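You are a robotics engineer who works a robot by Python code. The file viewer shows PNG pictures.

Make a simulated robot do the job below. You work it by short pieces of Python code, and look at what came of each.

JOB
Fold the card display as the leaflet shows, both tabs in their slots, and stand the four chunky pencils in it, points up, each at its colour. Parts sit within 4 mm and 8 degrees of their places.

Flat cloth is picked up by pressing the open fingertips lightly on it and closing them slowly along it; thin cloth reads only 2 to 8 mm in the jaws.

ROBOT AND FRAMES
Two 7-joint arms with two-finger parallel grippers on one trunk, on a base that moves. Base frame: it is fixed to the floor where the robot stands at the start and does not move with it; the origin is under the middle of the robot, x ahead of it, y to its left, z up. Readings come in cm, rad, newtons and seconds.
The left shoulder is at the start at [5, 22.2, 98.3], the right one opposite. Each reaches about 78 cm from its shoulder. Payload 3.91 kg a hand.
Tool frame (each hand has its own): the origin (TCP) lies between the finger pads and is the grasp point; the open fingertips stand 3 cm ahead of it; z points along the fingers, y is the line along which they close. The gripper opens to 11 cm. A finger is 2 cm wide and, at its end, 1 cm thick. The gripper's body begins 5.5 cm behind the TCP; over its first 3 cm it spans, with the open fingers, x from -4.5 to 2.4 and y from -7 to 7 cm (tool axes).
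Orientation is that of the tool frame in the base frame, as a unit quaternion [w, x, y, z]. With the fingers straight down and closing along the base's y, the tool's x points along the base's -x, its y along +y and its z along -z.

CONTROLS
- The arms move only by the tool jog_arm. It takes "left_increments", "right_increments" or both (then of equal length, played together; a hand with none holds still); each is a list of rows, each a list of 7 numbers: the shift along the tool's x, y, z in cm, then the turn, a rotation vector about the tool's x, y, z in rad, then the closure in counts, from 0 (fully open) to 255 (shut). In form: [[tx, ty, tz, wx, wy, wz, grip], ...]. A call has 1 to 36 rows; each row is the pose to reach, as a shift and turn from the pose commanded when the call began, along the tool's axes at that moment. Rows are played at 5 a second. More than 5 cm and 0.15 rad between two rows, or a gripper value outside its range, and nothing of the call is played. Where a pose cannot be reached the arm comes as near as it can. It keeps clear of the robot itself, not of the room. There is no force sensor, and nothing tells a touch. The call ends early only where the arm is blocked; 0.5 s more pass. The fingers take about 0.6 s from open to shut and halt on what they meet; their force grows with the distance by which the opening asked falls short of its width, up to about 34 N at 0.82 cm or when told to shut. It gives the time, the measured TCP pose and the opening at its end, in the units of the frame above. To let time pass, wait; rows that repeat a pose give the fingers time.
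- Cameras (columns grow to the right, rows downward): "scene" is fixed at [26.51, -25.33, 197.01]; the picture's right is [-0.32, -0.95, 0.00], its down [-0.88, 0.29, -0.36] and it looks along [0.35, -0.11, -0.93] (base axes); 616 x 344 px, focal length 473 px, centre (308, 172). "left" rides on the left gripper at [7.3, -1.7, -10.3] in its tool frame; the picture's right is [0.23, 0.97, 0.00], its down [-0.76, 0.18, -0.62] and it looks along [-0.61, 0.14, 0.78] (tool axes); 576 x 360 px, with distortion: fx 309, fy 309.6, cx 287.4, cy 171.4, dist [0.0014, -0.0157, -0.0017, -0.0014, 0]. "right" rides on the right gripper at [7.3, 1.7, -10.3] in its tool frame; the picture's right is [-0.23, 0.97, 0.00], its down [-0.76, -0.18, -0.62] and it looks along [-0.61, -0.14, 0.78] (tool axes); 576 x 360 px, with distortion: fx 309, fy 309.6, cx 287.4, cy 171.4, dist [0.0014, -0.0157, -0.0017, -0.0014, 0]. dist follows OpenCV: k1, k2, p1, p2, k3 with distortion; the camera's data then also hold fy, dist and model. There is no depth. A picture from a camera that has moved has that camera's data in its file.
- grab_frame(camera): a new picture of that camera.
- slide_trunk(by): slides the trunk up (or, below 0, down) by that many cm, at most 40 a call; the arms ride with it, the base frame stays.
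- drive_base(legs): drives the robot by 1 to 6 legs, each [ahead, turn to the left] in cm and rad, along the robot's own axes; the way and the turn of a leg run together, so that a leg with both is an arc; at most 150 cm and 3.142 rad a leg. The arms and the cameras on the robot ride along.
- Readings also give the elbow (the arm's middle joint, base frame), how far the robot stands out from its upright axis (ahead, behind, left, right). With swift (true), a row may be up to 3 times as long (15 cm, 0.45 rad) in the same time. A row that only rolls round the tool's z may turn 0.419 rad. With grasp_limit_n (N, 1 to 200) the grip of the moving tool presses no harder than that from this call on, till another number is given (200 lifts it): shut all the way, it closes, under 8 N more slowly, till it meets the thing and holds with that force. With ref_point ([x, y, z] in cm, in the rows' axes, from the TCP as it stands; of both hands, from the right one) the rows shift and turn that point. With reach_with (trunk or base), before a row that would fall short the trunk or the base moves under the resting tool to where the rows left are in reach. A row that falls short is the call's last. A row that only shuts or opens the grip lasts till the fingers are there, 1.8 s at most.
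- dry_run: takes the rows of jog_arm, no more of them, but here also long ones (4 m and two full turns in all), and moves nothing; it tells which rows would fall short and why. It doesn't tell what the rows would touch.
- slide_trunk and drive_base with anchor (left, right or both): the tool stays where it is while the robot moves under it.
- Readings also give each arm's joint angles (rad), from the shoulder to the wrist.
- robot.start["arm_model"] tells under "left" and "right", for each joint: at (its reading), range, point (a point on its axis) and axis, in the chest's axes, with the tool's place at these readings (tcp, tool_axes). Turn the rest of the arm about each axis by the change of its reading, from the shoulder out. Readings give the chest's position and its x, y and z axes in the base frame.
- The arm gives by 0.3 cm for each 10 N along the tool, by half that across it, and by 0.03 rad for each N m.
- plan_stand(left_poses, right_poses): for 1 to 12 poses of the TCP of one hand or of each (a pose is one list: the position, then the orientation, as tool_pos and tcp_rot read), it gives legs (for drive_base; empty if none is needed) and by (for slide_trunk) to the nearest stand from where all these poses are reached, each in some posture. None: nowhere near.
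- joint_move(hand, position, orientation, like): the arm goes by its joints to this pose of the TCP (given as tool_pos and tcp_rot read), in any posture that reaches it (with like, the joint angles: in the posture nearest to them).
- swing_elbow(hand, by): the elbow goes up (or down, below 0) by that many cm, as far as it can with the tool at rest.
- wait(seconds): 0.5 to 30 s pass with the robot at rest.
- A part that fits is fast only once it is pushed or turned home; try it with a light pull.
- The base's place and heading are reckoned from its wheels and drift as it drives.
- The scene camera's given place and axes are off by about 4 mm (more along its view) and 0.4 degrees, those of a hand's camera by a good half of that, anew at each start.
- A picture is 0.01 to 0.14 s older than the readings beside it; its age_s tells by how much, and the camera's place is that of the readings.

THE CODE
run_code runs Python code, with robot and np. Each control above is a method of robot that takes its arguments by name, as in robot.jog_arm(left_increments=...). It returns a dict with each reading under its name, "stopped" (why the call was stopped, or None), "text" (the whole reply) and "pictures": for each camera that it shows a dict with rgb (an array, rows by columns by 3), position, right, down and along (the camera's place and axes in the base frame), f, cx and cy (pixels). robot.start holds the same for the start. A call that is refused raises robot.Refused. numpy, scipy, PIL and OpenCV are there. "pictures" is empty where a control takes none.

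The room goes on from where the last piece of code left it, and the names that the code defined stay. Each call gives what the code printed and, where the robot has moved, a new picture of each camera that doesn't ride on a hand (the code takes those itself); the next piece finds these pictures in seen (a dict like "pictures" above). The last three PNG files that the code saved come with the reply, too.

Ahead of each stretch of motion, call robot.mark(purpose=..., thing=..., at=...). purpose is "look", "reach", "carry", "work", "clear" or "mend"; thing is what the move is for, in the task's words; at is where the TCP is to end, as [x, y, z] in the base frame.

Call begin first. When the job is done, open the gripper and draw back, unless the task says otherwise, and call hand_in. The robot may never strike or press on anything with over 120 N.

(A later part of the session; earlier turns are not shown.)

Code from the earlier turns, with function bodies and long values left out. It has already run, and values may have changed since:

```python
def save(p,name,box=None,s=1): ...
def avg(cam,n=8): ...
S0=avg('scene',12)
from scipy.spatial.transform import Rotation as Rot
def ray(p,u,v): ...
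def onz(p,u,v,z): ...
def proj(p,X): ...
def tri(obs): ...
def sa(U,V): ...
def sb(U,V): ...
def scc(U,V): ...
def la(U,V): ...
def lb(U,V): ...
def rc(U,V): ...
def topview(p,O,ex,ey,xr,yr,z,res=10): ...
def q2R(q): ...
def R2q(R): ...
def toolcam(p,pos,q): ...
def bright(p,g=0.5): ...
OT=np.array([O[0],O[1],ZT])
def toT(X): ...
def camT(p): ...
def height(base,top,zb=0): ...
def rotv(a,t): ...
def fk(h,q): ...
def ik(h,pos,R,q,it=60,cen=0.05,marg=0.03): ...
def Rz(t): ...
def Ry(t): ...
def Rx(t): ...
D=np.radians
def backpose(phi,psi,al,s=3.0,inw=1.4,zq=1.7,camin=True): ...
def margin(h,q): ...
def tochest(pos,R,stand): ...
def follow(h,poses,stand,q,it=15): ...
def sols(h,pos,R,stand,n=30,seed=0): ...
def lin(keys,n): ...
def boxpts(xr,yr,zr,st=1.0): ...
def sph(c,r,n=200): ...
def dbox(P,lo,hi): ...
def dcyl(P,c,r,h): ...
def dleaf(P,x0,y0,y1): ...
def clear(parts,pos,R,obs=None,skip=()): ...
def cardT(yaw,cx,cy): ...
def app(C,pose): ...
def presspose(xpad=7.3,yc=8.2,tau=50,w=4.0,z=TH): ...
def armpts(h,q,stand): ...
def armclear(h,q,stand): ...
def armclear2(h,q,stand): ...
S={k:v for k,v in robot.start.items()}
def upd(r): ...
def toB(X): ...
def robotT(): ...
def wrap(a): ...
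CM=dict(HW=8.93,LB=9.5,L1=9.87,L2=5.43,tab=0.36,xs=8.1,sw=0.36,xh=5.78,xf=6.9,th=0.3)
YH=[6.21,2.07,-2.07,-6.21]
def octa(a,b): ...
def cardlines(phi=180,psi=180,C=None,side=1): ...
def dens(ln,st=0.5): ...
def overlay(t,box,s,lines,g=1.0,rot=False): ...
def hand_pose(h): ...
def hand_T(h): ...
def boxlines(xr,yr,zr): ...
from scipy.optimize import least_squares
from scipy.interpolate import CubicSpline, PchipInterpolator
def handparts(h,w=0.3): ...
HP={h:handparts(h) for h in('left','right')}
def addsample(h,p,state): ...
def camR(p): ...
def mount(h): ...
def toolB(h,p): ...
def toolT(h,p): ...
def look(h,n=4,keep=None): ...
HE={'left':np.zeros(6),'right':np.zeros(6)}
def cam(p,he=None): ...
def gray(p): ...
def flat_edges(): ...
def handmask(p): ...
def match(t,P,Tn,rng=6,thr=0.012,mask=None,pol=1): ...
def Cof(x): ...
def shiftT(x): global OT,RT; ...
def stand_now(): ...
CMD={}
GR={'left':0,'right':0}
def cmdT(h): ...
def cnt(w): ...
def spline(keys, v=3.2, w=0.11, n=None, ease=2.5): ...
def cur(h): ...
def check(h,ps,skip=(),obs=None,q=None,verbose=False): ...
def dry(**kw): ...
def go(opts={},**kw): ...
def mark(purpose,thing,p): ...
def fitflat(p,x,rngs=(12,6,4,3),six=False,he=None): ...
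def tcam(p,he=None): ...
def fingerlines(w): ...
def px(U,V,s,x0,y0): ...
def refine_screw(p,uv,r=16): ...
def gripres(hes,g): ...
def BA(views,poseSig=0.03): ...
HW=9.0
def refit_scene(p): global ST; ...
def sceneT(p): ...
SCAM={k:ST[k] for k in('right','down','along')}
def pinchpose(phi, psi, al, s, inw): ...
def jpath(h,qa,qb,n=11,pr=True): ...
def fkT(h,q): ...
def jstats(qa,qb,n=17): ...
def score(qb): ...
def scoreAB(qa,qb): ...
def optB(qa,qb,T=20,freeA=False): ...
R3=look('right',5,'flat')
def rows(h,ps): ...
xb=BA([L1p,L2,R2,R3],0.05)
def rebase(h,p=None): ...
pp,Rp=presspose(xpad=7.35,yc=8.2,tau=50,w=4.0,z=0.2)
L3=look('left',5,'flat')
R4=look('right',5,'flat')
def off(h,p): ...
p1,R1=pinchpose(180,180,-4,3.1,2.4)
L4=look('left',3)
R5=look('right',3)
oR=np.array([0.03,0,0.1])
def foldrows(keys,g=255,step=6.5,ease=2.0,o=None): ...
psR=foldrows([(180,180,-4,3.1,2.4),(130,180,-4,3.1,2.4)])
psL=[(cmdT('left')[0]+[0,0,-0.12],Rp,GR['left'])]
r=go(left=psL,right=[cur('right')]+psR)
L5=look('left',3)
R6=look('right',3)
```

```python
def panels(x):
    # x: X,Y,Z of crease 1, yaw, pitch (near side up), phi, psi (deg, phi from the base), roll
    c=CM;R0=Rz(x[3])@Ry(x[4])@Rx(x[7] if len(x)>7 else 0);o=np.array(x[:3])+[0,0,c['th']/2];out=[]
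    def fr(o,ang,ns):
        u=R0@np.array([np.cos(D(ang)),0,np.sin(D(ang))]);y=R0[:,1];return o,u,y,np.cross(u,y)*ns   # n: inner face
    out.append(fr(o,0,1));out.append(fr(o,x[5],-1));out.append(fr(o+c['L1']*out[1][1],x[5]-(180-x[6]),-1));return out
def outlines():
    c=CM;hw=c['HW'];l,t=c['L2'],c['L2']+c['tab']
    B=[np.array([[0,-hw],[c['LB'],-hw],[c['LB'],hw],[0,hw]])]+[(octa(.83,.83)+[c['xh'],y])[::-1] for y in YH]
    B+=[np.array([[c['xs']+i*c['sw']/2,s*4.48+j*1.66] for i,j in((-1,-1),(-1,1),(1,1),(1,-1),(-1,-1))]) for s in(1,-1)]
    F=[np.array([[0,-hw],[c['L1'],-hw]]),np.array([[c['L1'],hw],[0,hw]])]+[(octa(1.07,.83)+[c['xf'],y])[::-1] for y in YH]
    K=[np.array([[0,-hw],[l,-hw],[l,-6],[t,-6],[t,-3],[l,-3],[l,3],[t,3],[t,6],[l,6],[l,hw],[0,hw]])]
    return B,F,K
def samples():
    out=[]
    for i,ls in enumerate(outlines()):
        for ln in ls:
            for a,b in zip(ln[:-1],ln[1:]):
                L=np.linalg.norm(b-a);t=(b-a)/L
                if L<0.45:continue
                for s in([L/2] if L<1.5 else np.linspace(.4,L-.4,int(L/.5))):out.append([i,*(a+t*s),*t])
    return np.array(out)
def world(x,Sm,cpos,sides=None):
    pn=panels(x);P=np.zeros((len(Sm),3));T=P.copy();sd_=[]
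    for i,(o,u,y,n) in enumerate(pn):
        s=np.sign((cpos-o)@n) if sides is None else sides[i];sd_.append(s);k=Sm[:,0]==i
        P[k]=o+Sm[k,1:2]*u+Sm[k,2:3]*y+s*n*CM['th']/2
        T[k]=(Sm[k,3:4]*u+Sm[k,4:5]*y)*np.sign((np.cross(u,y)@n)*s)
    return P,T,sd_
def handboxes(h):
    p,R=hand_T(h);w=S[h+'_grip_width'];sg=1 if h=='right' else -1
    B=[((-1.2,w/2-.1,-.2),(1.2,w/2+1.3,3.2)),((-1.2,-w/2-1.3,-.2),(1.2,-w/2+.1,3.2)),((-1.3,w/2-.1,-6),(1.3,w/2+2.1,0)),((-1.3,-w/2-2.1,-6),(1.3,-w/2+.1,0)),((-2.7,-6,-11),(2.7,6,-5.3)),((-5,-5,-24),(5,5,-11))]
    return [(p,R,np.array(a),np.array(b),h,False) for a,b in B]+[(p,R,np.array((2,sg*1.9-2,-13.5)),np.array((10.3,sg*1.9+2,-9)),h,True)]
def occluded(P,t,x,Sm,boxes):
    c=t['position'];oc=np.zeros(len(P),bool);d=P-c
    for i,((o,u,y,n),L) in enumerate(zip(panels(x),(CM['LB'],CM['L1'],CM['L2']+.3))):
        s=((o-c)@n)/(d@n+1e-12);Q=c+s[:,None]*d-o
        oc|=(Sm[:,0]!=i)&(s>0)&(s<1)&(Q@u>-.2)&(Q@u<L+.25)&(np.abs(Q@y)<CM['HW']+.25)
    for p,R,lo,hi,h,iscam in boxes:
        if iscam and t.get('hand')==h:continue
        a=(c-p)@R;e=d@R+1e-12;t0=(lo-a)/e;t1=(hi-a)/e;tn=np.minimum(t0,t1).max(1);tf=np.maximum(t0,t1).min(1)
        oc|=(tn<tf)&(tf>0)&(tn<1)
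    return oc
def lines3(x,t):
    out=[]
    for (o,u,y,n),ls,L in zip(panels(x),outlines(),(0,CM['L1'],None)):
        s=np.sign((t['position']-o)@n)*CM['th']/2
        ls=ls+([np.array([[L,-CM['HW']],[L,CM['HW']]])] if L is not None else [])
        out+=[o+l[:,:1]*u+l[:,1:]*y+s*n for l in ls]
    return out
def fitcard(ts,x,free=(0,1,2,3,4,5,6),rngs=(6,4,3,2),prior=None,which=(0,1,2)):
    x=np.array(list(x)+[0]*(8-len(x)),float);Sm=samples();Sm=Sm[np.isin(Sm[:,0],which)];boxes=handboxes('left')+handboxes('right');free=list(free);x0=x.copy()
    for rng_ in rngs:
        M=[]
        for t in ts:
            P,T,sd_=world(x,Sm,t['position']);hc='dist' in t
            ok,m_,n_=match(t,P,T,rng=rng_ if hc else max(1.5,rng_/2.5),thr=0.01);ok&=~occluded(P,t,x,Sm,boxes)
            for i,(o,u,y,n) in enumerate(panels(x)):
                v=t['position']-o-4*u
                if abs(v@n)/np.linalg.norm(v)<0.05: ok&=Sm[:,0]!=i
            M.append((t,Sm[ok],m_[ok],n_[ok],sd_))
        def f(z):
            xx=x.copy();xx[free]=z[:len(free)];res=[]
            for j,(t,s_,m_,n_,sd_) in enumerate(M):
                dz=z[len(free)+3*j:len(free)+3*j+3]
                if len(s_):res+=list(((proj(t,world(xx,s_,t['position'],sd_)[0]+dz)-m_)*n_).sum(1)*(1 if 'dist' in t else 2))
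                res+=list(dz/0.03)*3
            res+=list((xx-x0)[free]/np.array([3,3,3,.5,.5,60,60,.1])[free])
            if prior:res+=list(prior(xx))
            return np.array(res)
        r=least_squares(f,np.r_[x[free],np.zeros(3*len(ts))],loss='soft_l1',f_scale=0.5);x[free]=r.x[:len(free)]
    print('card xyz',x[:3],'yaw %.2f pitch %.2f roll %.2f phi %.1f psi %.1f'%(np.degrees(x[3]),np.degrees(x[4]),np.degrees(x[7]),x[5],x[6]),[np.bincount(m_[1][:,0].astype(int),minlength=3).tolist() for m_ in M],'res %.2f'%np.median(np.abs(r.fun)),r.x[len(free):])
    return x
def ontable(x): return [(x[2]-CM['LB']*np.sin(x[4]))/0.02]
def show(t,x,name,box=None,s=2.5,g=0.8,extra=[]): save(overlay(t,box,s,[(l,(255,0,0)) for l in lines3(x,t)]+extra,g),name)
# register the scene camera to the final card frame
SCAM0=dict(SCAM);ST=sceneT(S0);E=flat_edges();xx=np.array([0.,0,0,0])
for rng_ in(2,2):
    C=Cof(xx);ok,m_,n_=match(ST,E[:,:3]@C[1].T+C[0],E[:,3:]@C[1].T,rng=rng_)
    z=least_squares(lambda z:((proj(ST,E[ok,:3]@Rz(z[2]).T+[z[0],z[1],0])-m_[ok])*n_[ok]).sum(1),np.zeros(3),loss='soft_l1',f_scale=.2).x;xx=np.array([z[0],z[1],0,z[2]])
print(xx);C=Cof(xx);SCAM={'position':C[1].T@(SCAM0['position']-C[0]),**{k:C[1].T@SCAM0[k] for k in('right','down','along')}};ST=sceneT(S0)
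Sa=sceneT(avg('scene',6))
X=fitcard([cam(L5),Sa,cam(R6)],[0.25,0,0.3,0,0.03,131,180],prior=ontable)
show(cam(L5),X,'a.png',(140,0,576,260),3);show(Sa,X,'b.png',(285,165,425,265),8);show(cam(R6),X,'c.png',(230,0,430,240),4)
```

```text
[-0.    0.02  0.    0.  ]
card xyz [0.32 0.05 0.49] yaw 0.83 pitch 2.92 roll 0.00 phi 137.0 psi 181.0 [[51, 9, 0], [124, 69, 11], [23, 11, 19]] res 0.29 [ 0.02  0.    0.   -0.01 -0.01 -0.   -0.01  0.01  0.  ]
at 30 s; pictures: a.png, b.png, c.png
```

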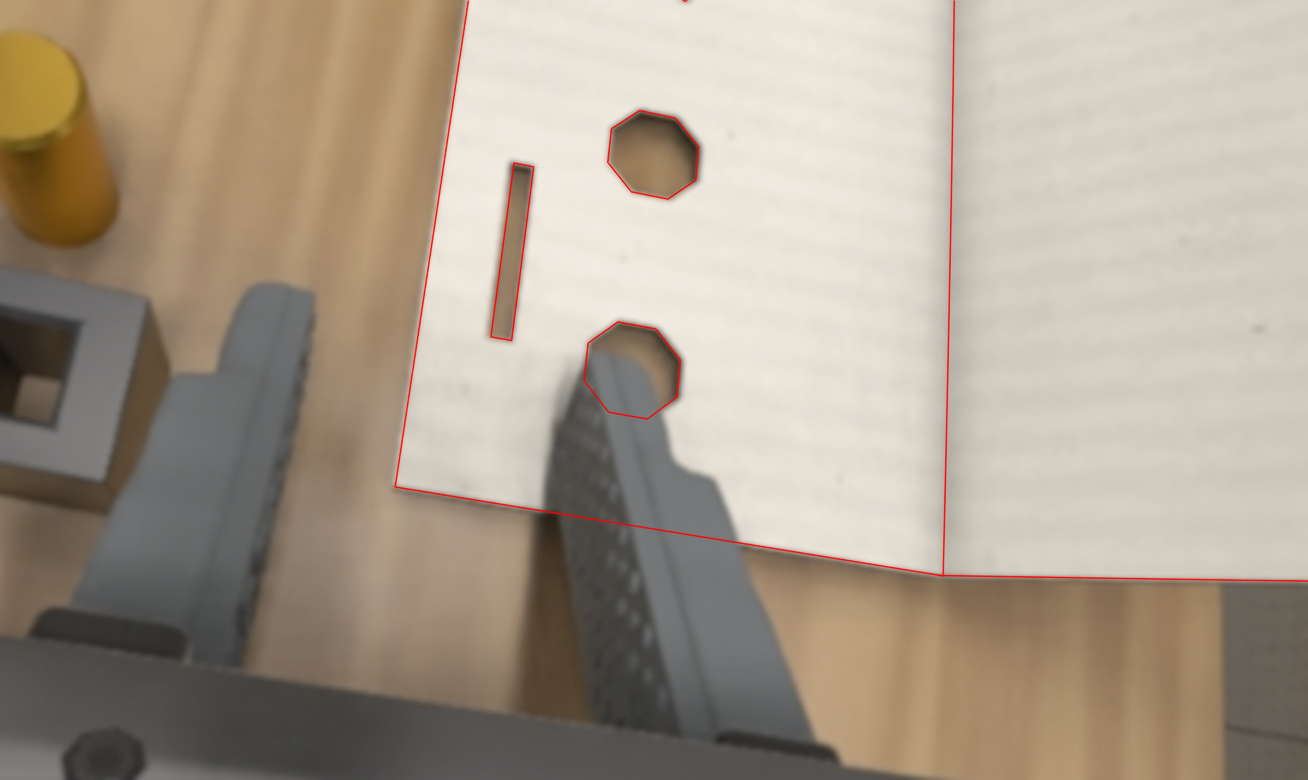

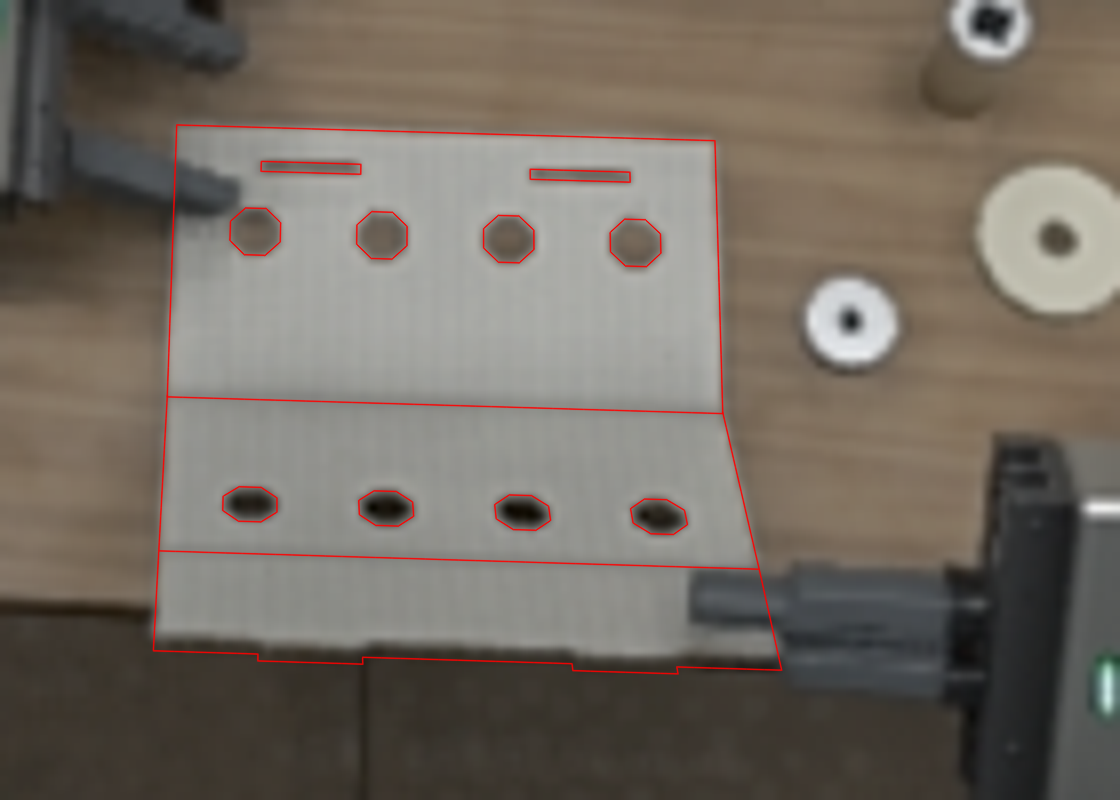

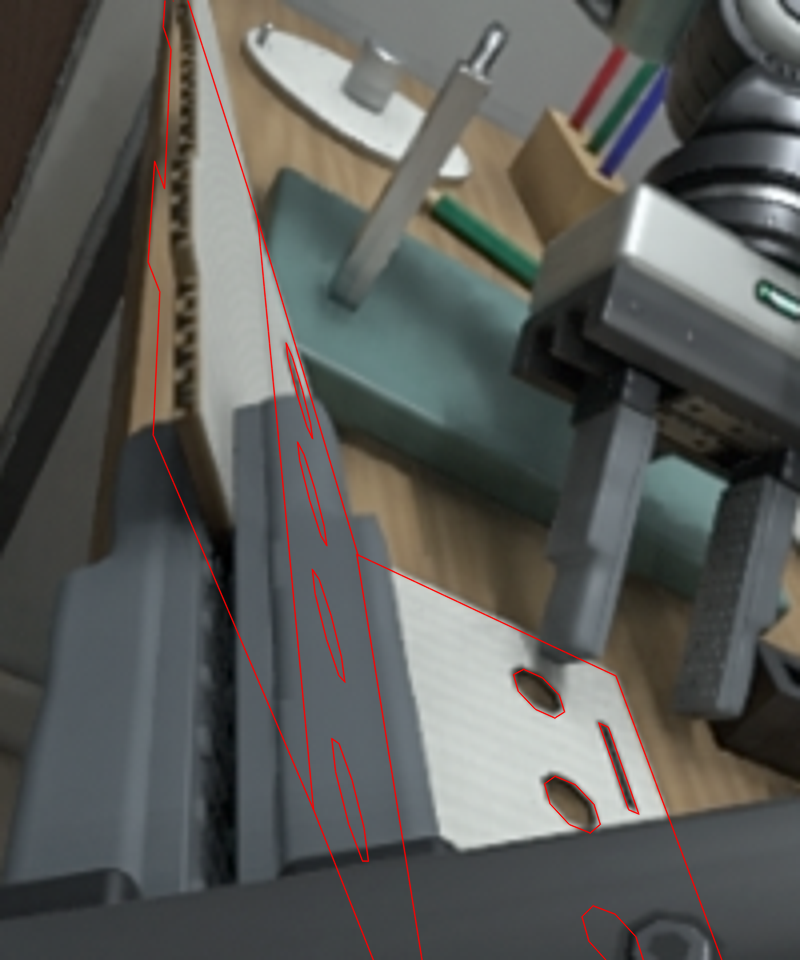

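```python
oR=np.array([-0.15,0,0.1])
for ph in(70,75,80,85,90,95):
    print(ph,[(g,clear(HP['right'],pinchpose(ph,180+g-ph,-4,3.1,2.4)[0]-oR,pinchpose(ph,180+g-ph,-4,3.1,2.4)[1],skip=('fing',))) for g in(15,5,-5,-15,-25)])
```

```text
70 [(15, (0.0, 'body', 'tube')), (5, (0.8, 'body', 'tube')), (-5, (0.6, 'body', 'disc')), (-15, (-0.1, 'body', 'disc')), (-25, (-0.5, 'body', 'disc'))]
75 [(15, (0.9, 'body', 'tube')), (5, (1.5, 'body', 'disc')), (-5, (0.7, 'cam', 'tube')), (-15, (0.2, 'body', 'disc')), (-25, (-0.0, 'cam', 'tube'))]
80 [(15, (1.7, 'body', 'tube')), (5, (1.7, 'body', 'disc')), (-5, (0.5, 'cam', 'tube')), (-15, (-0.0, 'cam', 'tube')), (-25, (-0.0, 'cam', 'tube'))]
85 [(15, (2.5, 'body', 'disc')), (5, (1.8, 'body', 'disc')), (-5, (0.4, 'cam', 'tube')), (-15, (-0.1, 'cam', 'tube')), (-25, (0.2, 'cam', 'tube'))]
90 [(15, (2.6, 'body', 'disc')), (5, (1.8, 'cam', 'tube')), (-5, (0.4, 'cam', 'tube')), (-15, (0.1, 'cam', 'tube')), (-25, (0.4, 'cam', 'disc'))]
95 [(15, (2.6, 'body', 'disc')), (5, (1.9, 'cam', 'tube')), (-5, (0.5, 'cam', 'tube')), (-15, (0.5, 'cam', 'tube')), (-25, (0.1, 'cam', 'disc'))]
at 30 s; pictures: none, as the robot has not moved
```

```python
psR=foldrows([(130,180,-4,3.1,2.4),(90,178,-4,3.1,2.4),(83,160,-4,3.1,2.4),(82,101,-4,3.1,2.4)])
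check('right',psR,skip=('fing',));dry(right=psR)
mark('work','card display',psR[-1][0])
r=go(right=psR)
def pinched(wt=1):
    p,R=hand_T('right');q=p+2*R[:,2]
    def f(x):
        o,u,y,n=panels(x)[2];return ontable(x)+[wt*((q-o)@n)/0.05,wt*(R[:,0]@n)/0.03]
    return f
def views(n=3):
    global Lv,Rv,Sv
    Lv=look('left',n);Rv=look('right',n);Sv=sceneT(avg('scene',5));print('off L',off('left',Lv),'R',off('right',Rv));return [cam(Lv),Sv,cam(Rv)]
ts=views()
X=fitcard(ts,[0.3,0,0.3,0,0.03,84,103],prior=pinched())
show(ts[0],X,'a.png',(140,0,576,260),3);show(ts[1],X,'b.png',(285,155,455,255),7);show(ts[2],X,'c.png')
```

```text
right 22 rows; hand (1.5, 'cam', 'tube') @ 21 arm (np.float64(9.8), 'brassR', 27) ikerr 0.00 marg 0.60 q [ 1.12  0.55 -1.09  1.13 -0.45  1.3  -0.01]
every row is in reach
["right joints allow a turn about the tool's z of: [3.665, -3.316]"]
right t 34.8 at [ 4.81 -9.47 10.17] err [-0.03  0.12  0.11] [0.002, -0.001, 0.004] w 0.22 q [1.087, 0.529, -0.998, 1.127, -0.529, 1.325, 0.031] elb [-21.54 -35.91   8.95] chest 98.37
off L [-0.04 -0.12  0.09] R [0.02 0.12 0.22]
card xyz [0.4  0.01 0.06] yaw 0.29 pitch 0.29 roll 0.00 phi 84.1 psi 99.7 [[49, 11, 2], [0, 15, 51], [25, 40, 32]] res 0.28 [ 0.   -0.04  0.   -0.   -0.   -0.    0.    0.06  0.01]
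at 35 s; pictures: scene, a.png, b.png, c.png
```

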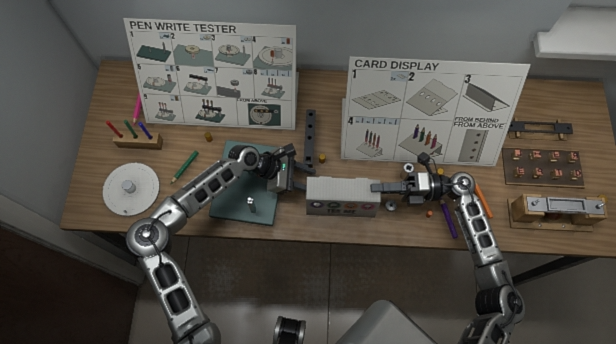

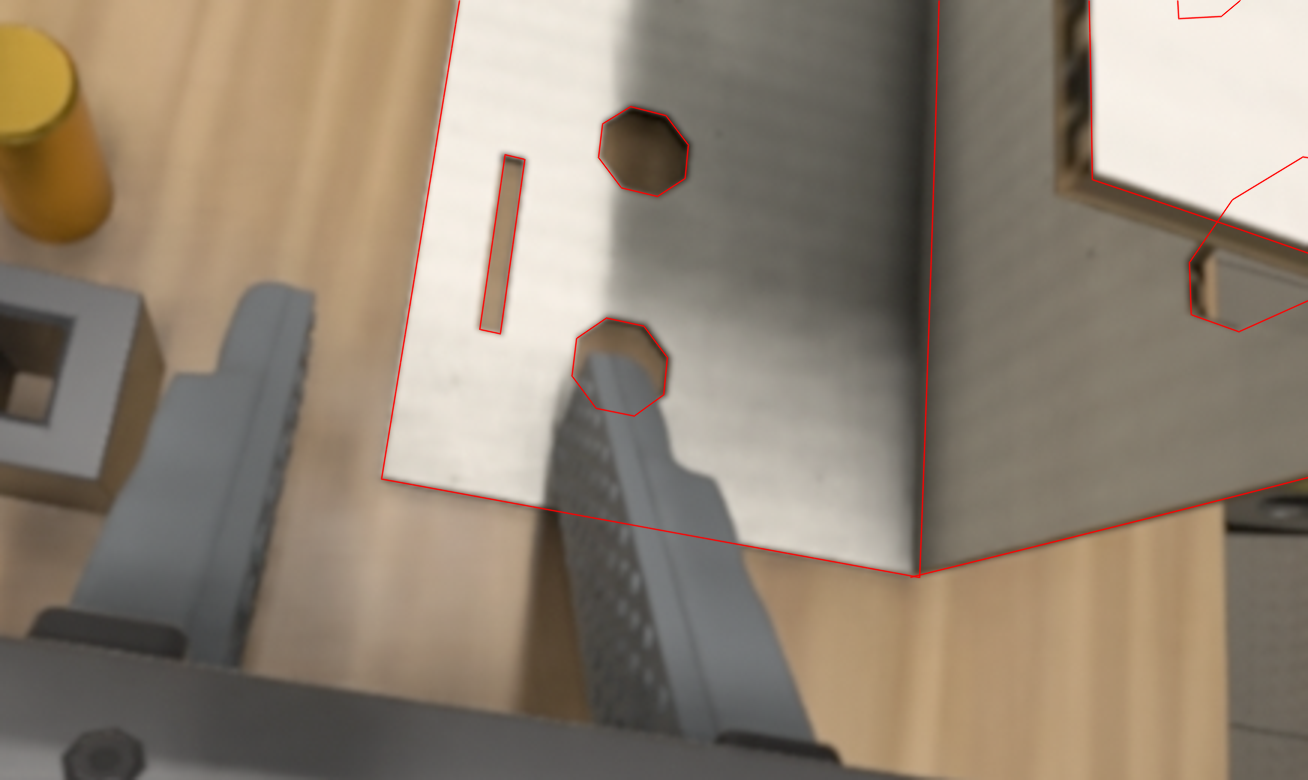

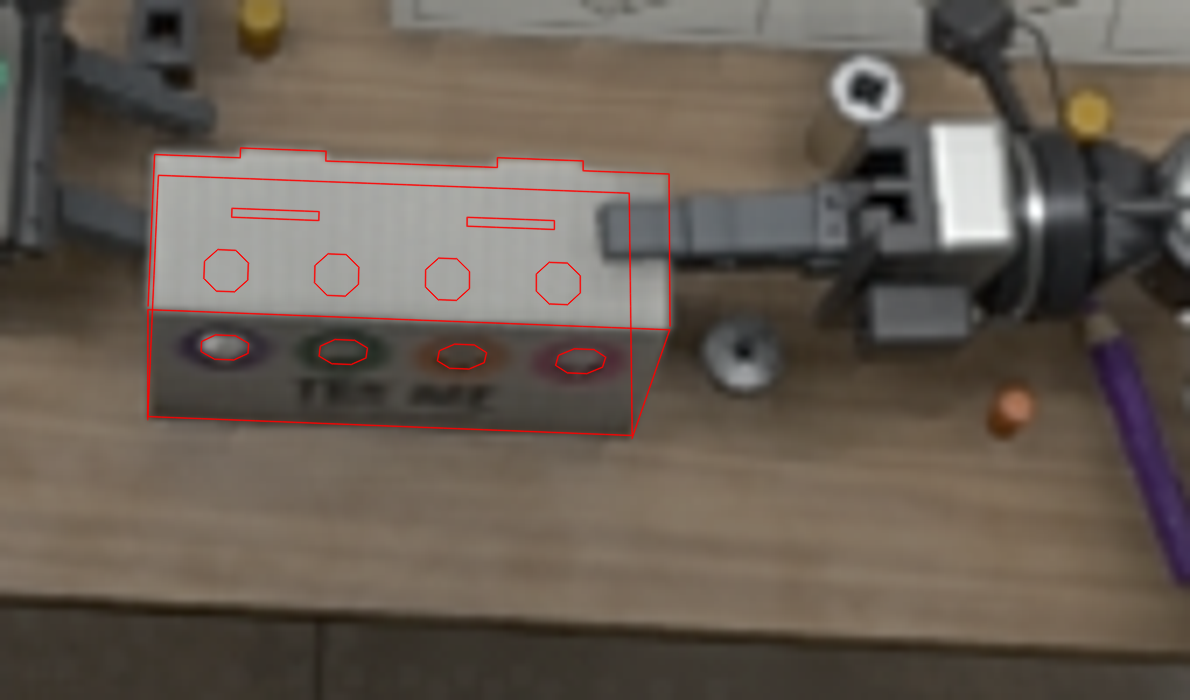

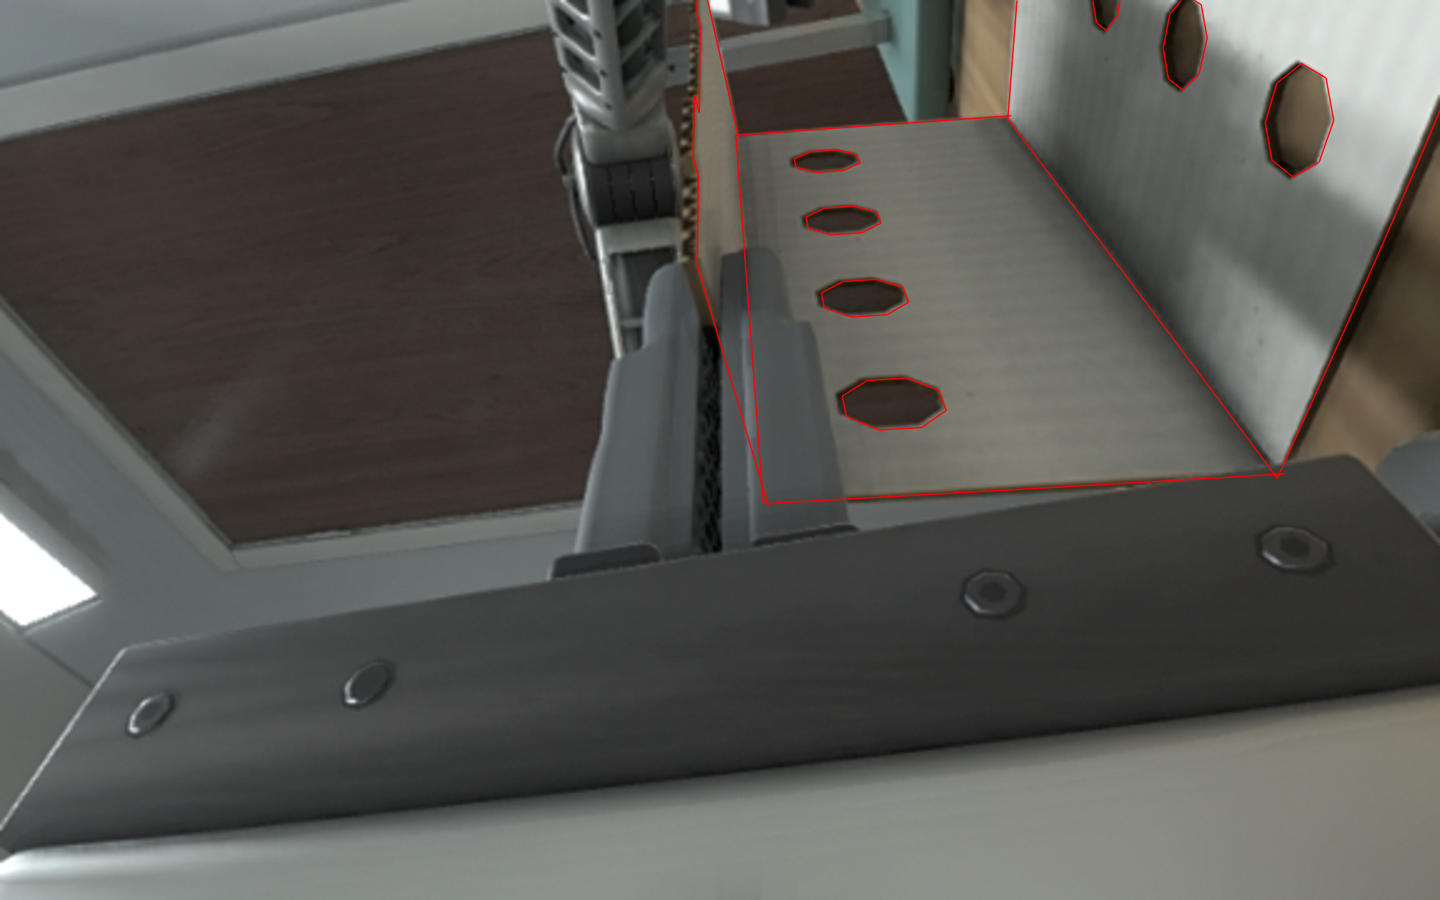

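```python
mark('work','card display',cmdT('right')[0])
r=go(right=[(*cmdT('right'),round(cnt(1.3)))])
ts=views()
X=fitcard(ts,X+[0,0,0,0,0,3,8,0],prior=ontable,rngs=(16,10,6,4,3,2))
show(ts[0],X,'a.png',(140,0,576,260),3);show(ts[1],X,'b.png',(285,155,455,255),7);show(ts[2],X,'c.png')
```

```text
["right joints allow a turn about the tool's z of: [3.665, -3.316]"]
right t 35.3 at [ 4.79 -9.48 10.21] err [-0.05  0.12  0.15] [0.002, 0.004, 0.006] w 1.36 q [1.087, 0.529, -0.998, 1.127, -0.525, 1.325, 0.035] elb [-21.54 -35.91   8.95] chest 98.37
off L [-0.03 -0.12  0.09] R [0.01 0.07 0.16]
card xyz [ 0.42 -0.02 -0.02] yaw 0.40 pitch -0.17 roll 0.00 phi 83.3 psi 107.5 [[49, 15, 0], [0, 16, 51], [32, 39, 38]] res 0.26 [-0.   -0.02  0.01 -0.03  0.   -0.    0.03  0.02  0.  ]
at 35 s; pictures: scene, a.png, b.png, c.png
```

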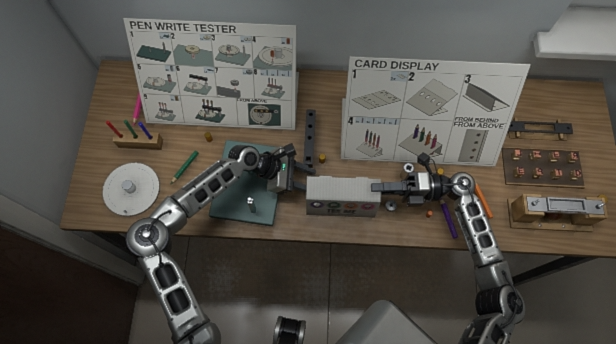

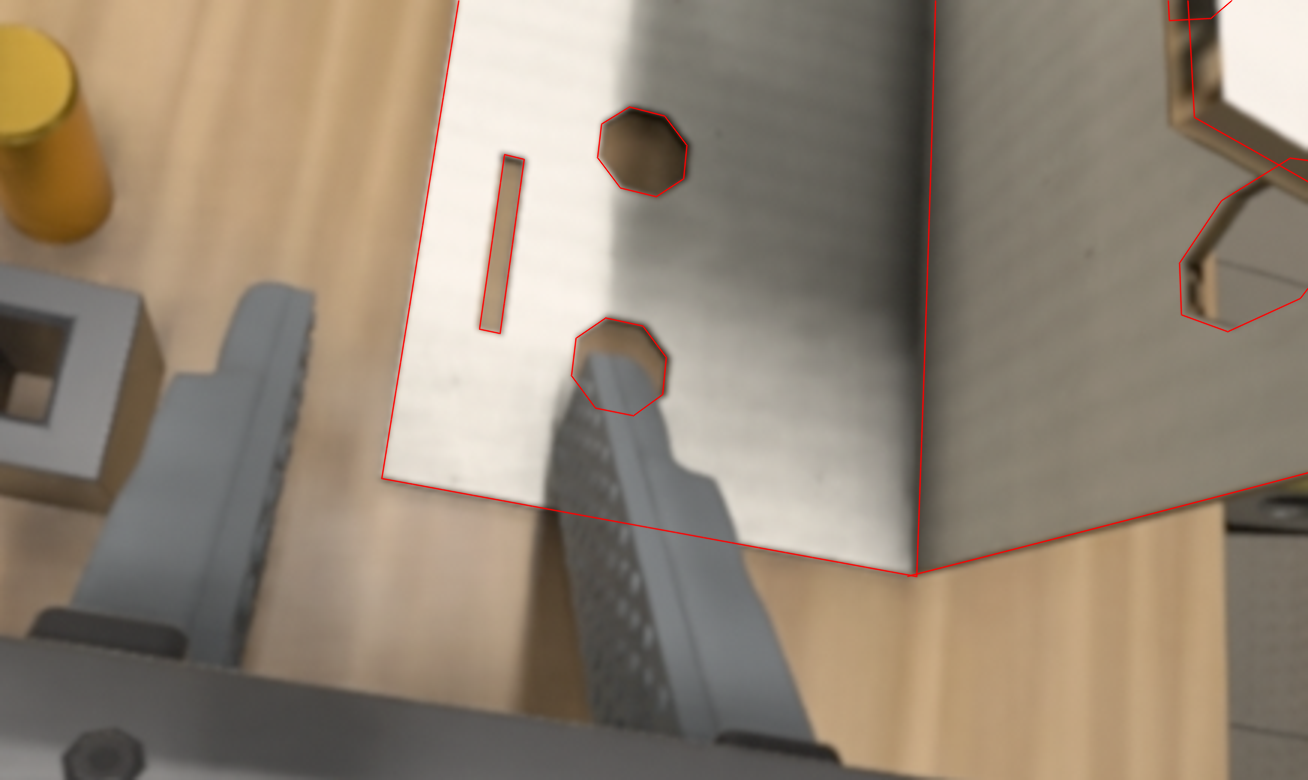

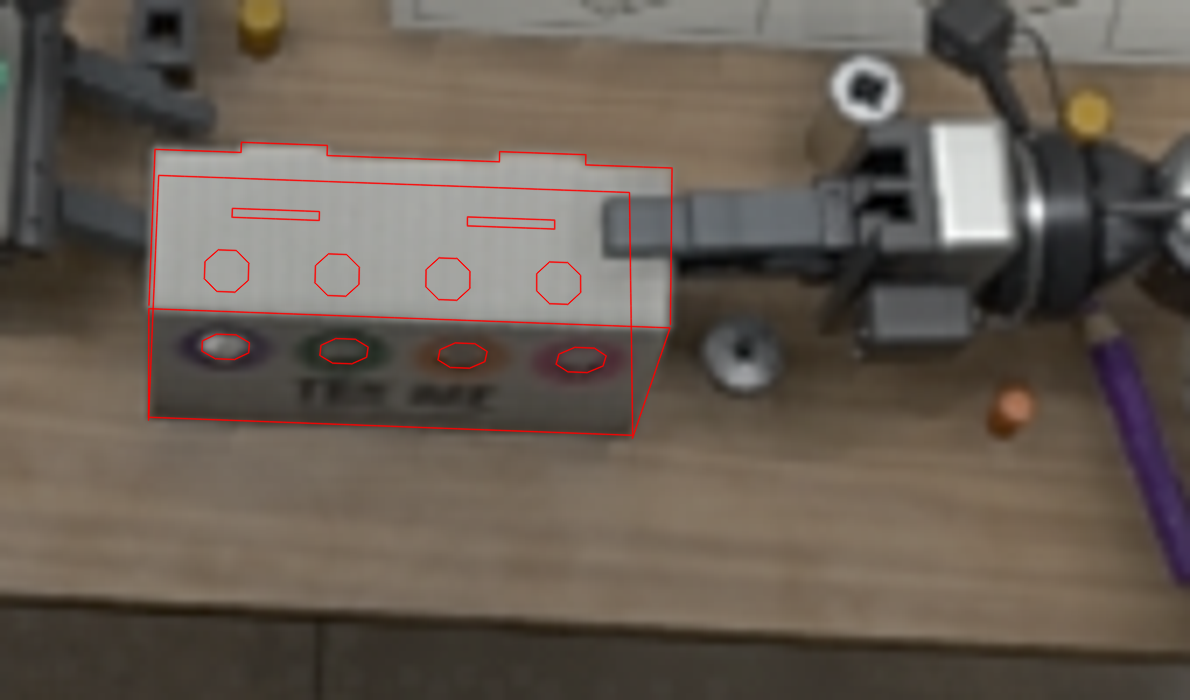

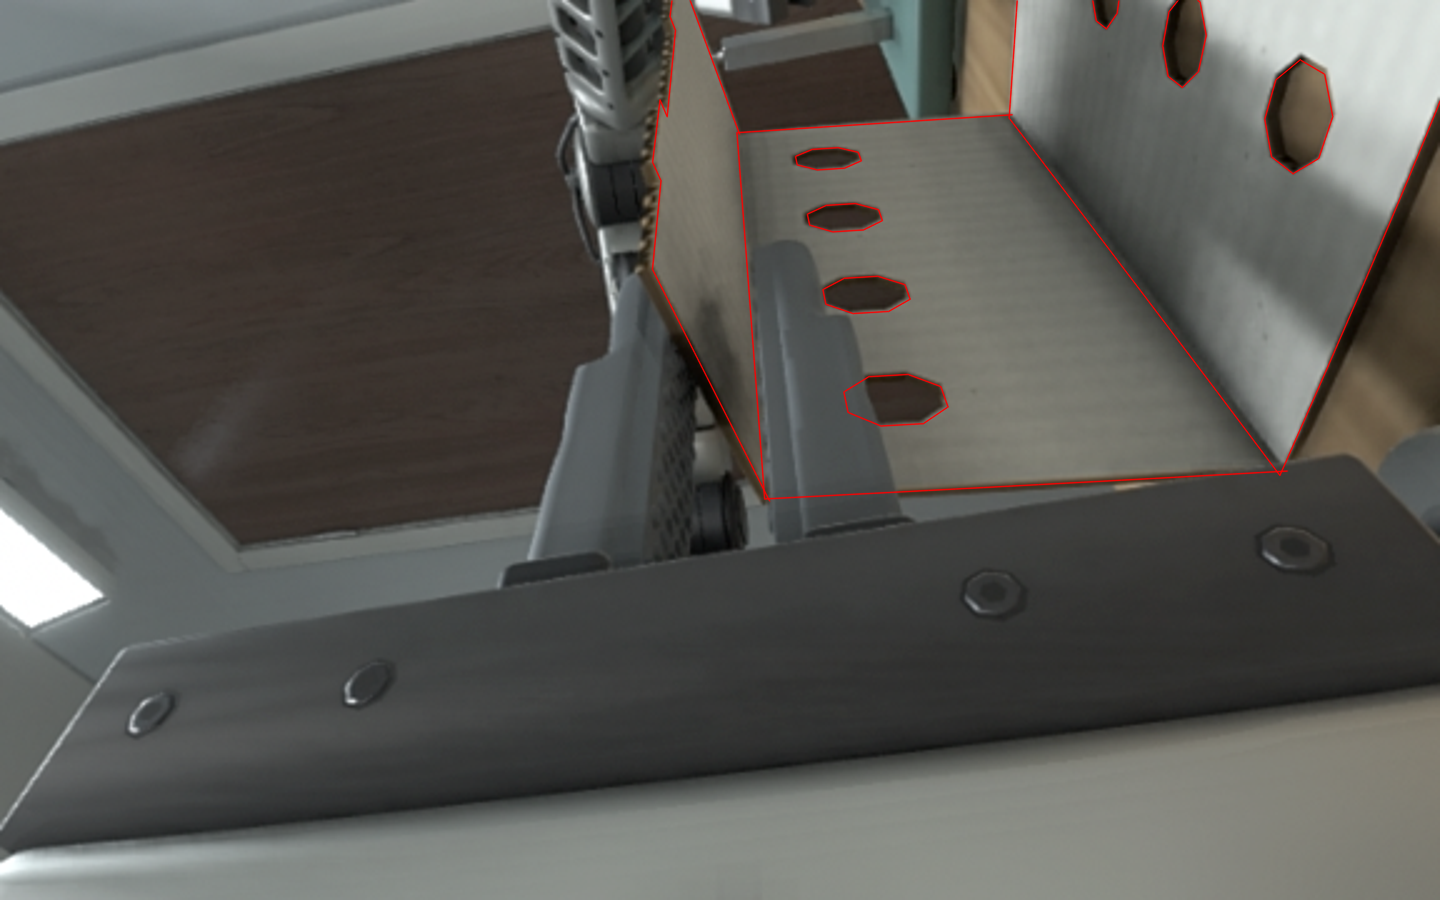

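```python
CX=np.array([0.42,0,0,0.006])
def pinchC(phi,psi,al,s,inw):
    p,R=backpose(phi,psi,al,s=s,inw=inw,zq=3.0,camin=False);C=Cof(CX);return C[0]+C[1]@p,C[1]@R
pinchpose=pinchC
oR=np.array([0.0,0.08,0.12])
AL=51;GS,GI=4.45,1.03
sw=foldrows([(83.5,99.5,-4,3.38,2.45),(83.5,99.5,AL,GS,GI)],g=GR['right'],step=6)
print(sw[0][0]-cmdT('right')[0],Rot.from_matrix(sw[0][1]@cmdT('right')[1].T).as_rotvec())
fc=foldrows([(83.5,99.5,AL,GS,GI),(60,85,AL,GS,GI),(42,70,AL,GS,GI),(39,53,AL,GS,GI),(35,55,AL,GS,GI)],step=5)
sd=stand_now();q=np.array(S['right_joint angles'])
for p,R,g in sw+fc:
    q,ep,er=ik('right',*tochest(p,R,sd),q,it=12,cen=0.0)
    print(p,q,'%.2f'%ep,armclear2('right',q,sd),clear(HP['right'],p+oR,R,skip=('fing',)))
dry(right=sw+fc[::2])
```

```text
[ 0.3  -0.04  0.03] [ 0.    0.   -0.02]
[ 5.15 -9.63 10.08] [ 1.08  0.53 -1.    1.14 -0.53  1.3   0.03] 0.00 (np.float64(9.5), 'table', 20) (1.8, 'cam', 'tube')
[ 5.01 -9.74 10.07] [ 1.04  0.58 -0.99  1.23 -0.54  1.19  0.05] 0.00 (np.float64(9.4), 'table', 21) (1.7, 'body', 'disc')
[ 4.83 -9.87 10.06] [ 1.    0.64 -0.97  1.35 -0.54  1.05  0.07] 0.00 (np.float64(9.2), 'table', 21) (1.7, 'body', 'disc')
[ 4.66 -9.96 10.06] [ 0.96  0.69 -0.96  1.46 -0.56  0.9   0.09] 0.00 (np.float64(9.2), 'table', 22) (1.6, 'body', 'peg')
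[  4.49 -10.03  10.05] [ 0.92  0.74 -0.96  1.56 -0.57  0.76  0.11] 0.00 (np.float64(9.2), 'table', 23) (1.5, 'body', 'peg')
[  4.32 -10.07  10.04] [ 0.89  0.78 -0.96  1.66 -0.6   0.61  0.13] 0.00 (np.float64(9.2), 'table', 24) (1.6, 'body', 'peg')
[  4.17 -10.08  10.03] [ 0.86  0.82 -0.97  1.74 -0.63  0.46  0.16] 0.00 (np.float64(9.3), 'table', 25) (2.3, 'body', 'table')
[  4.04 -10.07  10.02] [ 0.86  0.85 -1.01  1.82 -0.66  0.3   0.2 ] 0.00 (np.float64(9.4), 'table', 26) (2.3, 'body', 'table')
[  3.91 -10.04  10.02] [ 0.89  0.88 -1.08  1.9  -0.7   0.12  0.25] 0.00 (np.float64(9.5), 'table', 27) (2.2, 'body', 'table')
[ 3.81 -9.99 10.01] [ 0.96  0.91 -1.2   1.96 -0.71 -0.07  0.29] 0.00 (np.float64(9.8), 'table', 27) (2.2, 'body', 'table')
[ 3.74 -9.94 10.01] [ 1.03  0.92 -1.31  2.01 -0.68 -0.21  0.28] 0.00 (np.float64(10.1), 'table', 27) (2.2, 'body', 'table')
[ 3.72 -9.92 10.01] [ 1.05  0.92 -1.34  2.02 -0.66 -0.26  0.26] 0.00 (np.float64(10.2), 'table', 27) (2.2, 'body', 'table')
[ 3.87 -9.92  9.94] [ 1.08  0.92 -1.37  2.02 -0.62 -0.26  0.26] 0.00 (np.float64(10.3), 'table', 27) (2.3, 'body', 'table')
[ 4.28 -9.91  9.75] [ 1.19  0.93 -1.46  2.01 -0.5  -0.27  0.24] 0.00 (np.float64(10.9), 'table', 27) (2.6, 'body', 'table')
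[ 4.81 -9.91  9.46] [ 1.32  0.92 -1.58  2.   -0.35 -0.27  0.22] 0.00 (np.float64(11.6), 'table', 27) (2.8, 'body', 'table')
[ 5.3  -9.91  9.14] [ 1.44  0.91 -1.7   1.98 -0.21 -0.26  0.22] 0.00 (np.float64(12.4), 'table', 27) (3.1, 'body', 'table')
[ 5.77 -9.91  8.8 ] [ 1.56  0.88 -1.81  1.96 -0.07 -0.24  0.22] 0.00 (np.float64(13.2), 'table', 27) (3.2, 'body', 'ring')
[ 6.2  -9.9   8.45] [ 1.68  0.85 -1.93  1.93  0.05 -0.2   0.23] 0.00 (np.float64(13.9), 'table', 27) (3.2, 'body', 'ring')
[ 6.6  -9.9   8.07] [ 1.79  0.8  -2.04  1.89  0.17 -0.16  0.25] 0.00 (np.float64(14.7), 'table', 27) (3.2, 'body', 'ring')
[ 6.96 -9.9   7.69] [ 1.89  0.74 -2.16  1.85  0.27 -0.1   0.28] 0.00 (np.float64(15.0), 'peg', 27) (3.3, 'body', 'ring')
[ 7.3  -9.9   7.29] [ 1.98  0.67 -2.27  1.81  0.36 -0.03  0.33] 0.00 (np.float64(15.2), 'peg', 27) (3.3, 'body', 'ring')
[ 7.63 -9.89  6.86] [ 2.06  0.59 -2.38  1.76  0.43  0.06  0.4 ] 0.00 (np.float64(15.4), 'peg', 27) (3.4, 'body', 'ring')
[ 7.96 -9.89  6.4 ] [ 2.12  0.51 -2.48  1.7   0.49  0.16  0.47] 0.00 (np.float64(15.6), 'peg', 27) (3.4, 'body', 'ring')
[ 8.24 -9.89  5.93] [ 2.14  0.44 -2.54  1.64  0.41  0.26  0.67] 0.00 (np.float64(15.8), 'peg', 27) (3.5, 'body', 'ring')
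[ 8.46 -9.89  5.48] [ 2.12  0.42 -2.52  1.58  0.18  0.34  0.94] 0.00 (np.float64(16.0), 'peg', 27) (3.6, 'body', 'ring')
[ 8.62 -9.89  5.09] [ 2.11  0.39 -2.54  1.51  0.15  0.43  1.05] 0.00 (np.float64(16.2), 'peg', 27) (3.6, 'body', 'tube')
[ 8.69 -9.89  4.79] [ 2.09  0.37 -2.53  1.45  0.09  0.52  1.16] 0.00 (np.float64(15.7), 'tube', 27) (3.1, 'body', 'tube')
[ 8.65 -9.89  4.59] [ 2.08  0.34 -2.54  1.39  0.07  0.61  1.23] 0.00 (np.float64(15.4), 'tube', 27) (2.7, 'body', 'tube')
[ 8.51 -9.89  4.46] [ 2.06  0.31 -2.54  1.32  0.05  0.73  1.32] 0.00 (np.float64(15.0), 'tube', 27) (2.4, 'body', 'tube')
[ 8.34 -9.89  4.37] [ 2.03  0.28 -2.54  1.24  0.04  0.86  1.4 ] 0.00 (np.float64(14.7), 'tube', 27) (1.9, 'body', 'tube')
[ 8.28 -9.89  4.24] [ 2.01  0.26 -2.54  1.16  0.04  0.95  1.45] 0.00 (np.float64(14.3), 'tube', 27) (1.6, 'body', 'tube')
[ 8.46 -9.89  3.91] [ 1.98  0.24 -2.54  1.11  0.04  1.    1.47] 0.00 (np.float64(13.9), 'tube', 27) (1.1, 'body', 'tube')
[ 8.65 -9.89  3.59] [ 1.96  0.23 -2.54  1.08  0.05  1.03  1.48] 0.00 (np.float64(13.5), 'tube', 27) (0.7, 'body', 'tube')
every row is in reach
at 35 s; pictures: scene
```

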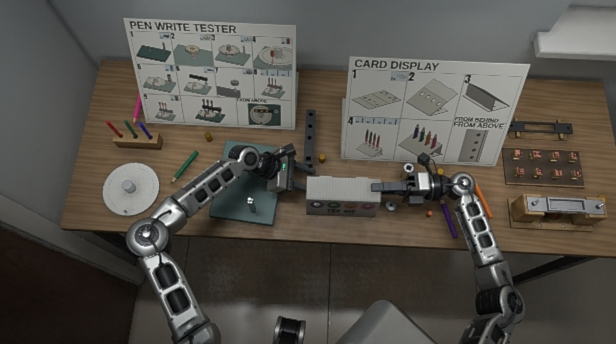

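```python
pl,Rl=cmdT('left');g4=GR['left'];g3=round(cnt(2.9))
mark('work','card display',pl+[0,0.1,-0.1])
r=go(left=[(pl+[0,0,0.4],Rl,g4),(pl+[0,0.05,0.45],Rl,g4),(pl+[0,0.1,0.45],Rl,g3),(pl+[0,0.1,0.45],Rl,g3),(pl+[0,0.1,0.4],Rl,g3),(pl+[0,0.1,0.1],Rl,g3),(pl+[0,0.1,-0.1],Rl,g3)])
AL=53;GS,GI=4.45,1.0
sw=foldrows([(83.5,99.5,-4,3.08,2.45),(83.5,99.5,AL,GS,GI)],g=GR['right'],step=6)
print(sw[0][0]-cmdT('right')[0])
mark('work','card display',sw[-1][0])
r=go(right=sw)
ts=views()
X=fitcard(ts,X,prior=ontable,rngs=(16,10,6,4,3,2))
def grip_on(x,pic):
    p,R=toolT('right',pic);o,u,y,n=panels(x)[2];tip=p+3*R[:,2]-o
    print('tip s %.2f inw %.2f outward %.2f alpha %.1f tilt x %.1f z %.1f'%(tip@u,tip@y+HW,-tip@n,np.degrees(np.arctan2(R[:,2]@u,R[:,2]@y)),np.degrees(np.arcsin(R[:,0]@n)),np.degrees(np.arcsin(R[:,2]@n))))
grip_on(X,Rv)
show(ts[0],X,'a.png',(140,0,576,260),3);show(ts[1],X,'b.png',(285,155,455,255),7);show(ts[2],X,'c.png')
```

```text
["left joints allow a turn about the tool's z of: [5.061, -1.222]"]
left t 37.6 at [9.27 9.98 2.88] err [-0.13  0.02  0.21] [-0.003, -0.003, 0.003] w 2.86 q [1.585, 0.812, -1.766, 1.412, 2.426, -0.901, 1.939] elb [-13.13  41.91  20.35] chest 98.38
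[ 0.01 -0.04  0.01]
["right joints allow a turn about the tool's z of: [5.236, -4.189]"]
right t 40.3 at [ 3.63 -9.99 10.2 ] err [-0.03 -0.13  0.2 ] [0.004, -0.0, -0.002] w 1.33 q [1.038, 0.92, -1.328, 2.044, -0.581, -0.312, 0.185] elb [-29.51 -44.04  10.47] chest 98.36
off L [-0.01 -0.14  0.26] R [ 0.06 -0.07  0.11]
card xyz [ 0.24 -0.07 -0.  ] yaw 2.37 pitch -0.14 roll 0.00 phi 74.6 psi 124.8 [[52, 18, 3], [0, 22, 49], [111, 1, 0]] res 0.19 [-0.01 -0.01  0.01 -0.    0.03 -0.    0.01 -0.    0.  ]
tip s 2.90 inw 0.72 outward -0.48 alpha 54.0 tilt x 9.4 z 13.5
at 40 s; pictures: scene, a.png, b.png, c.png
```

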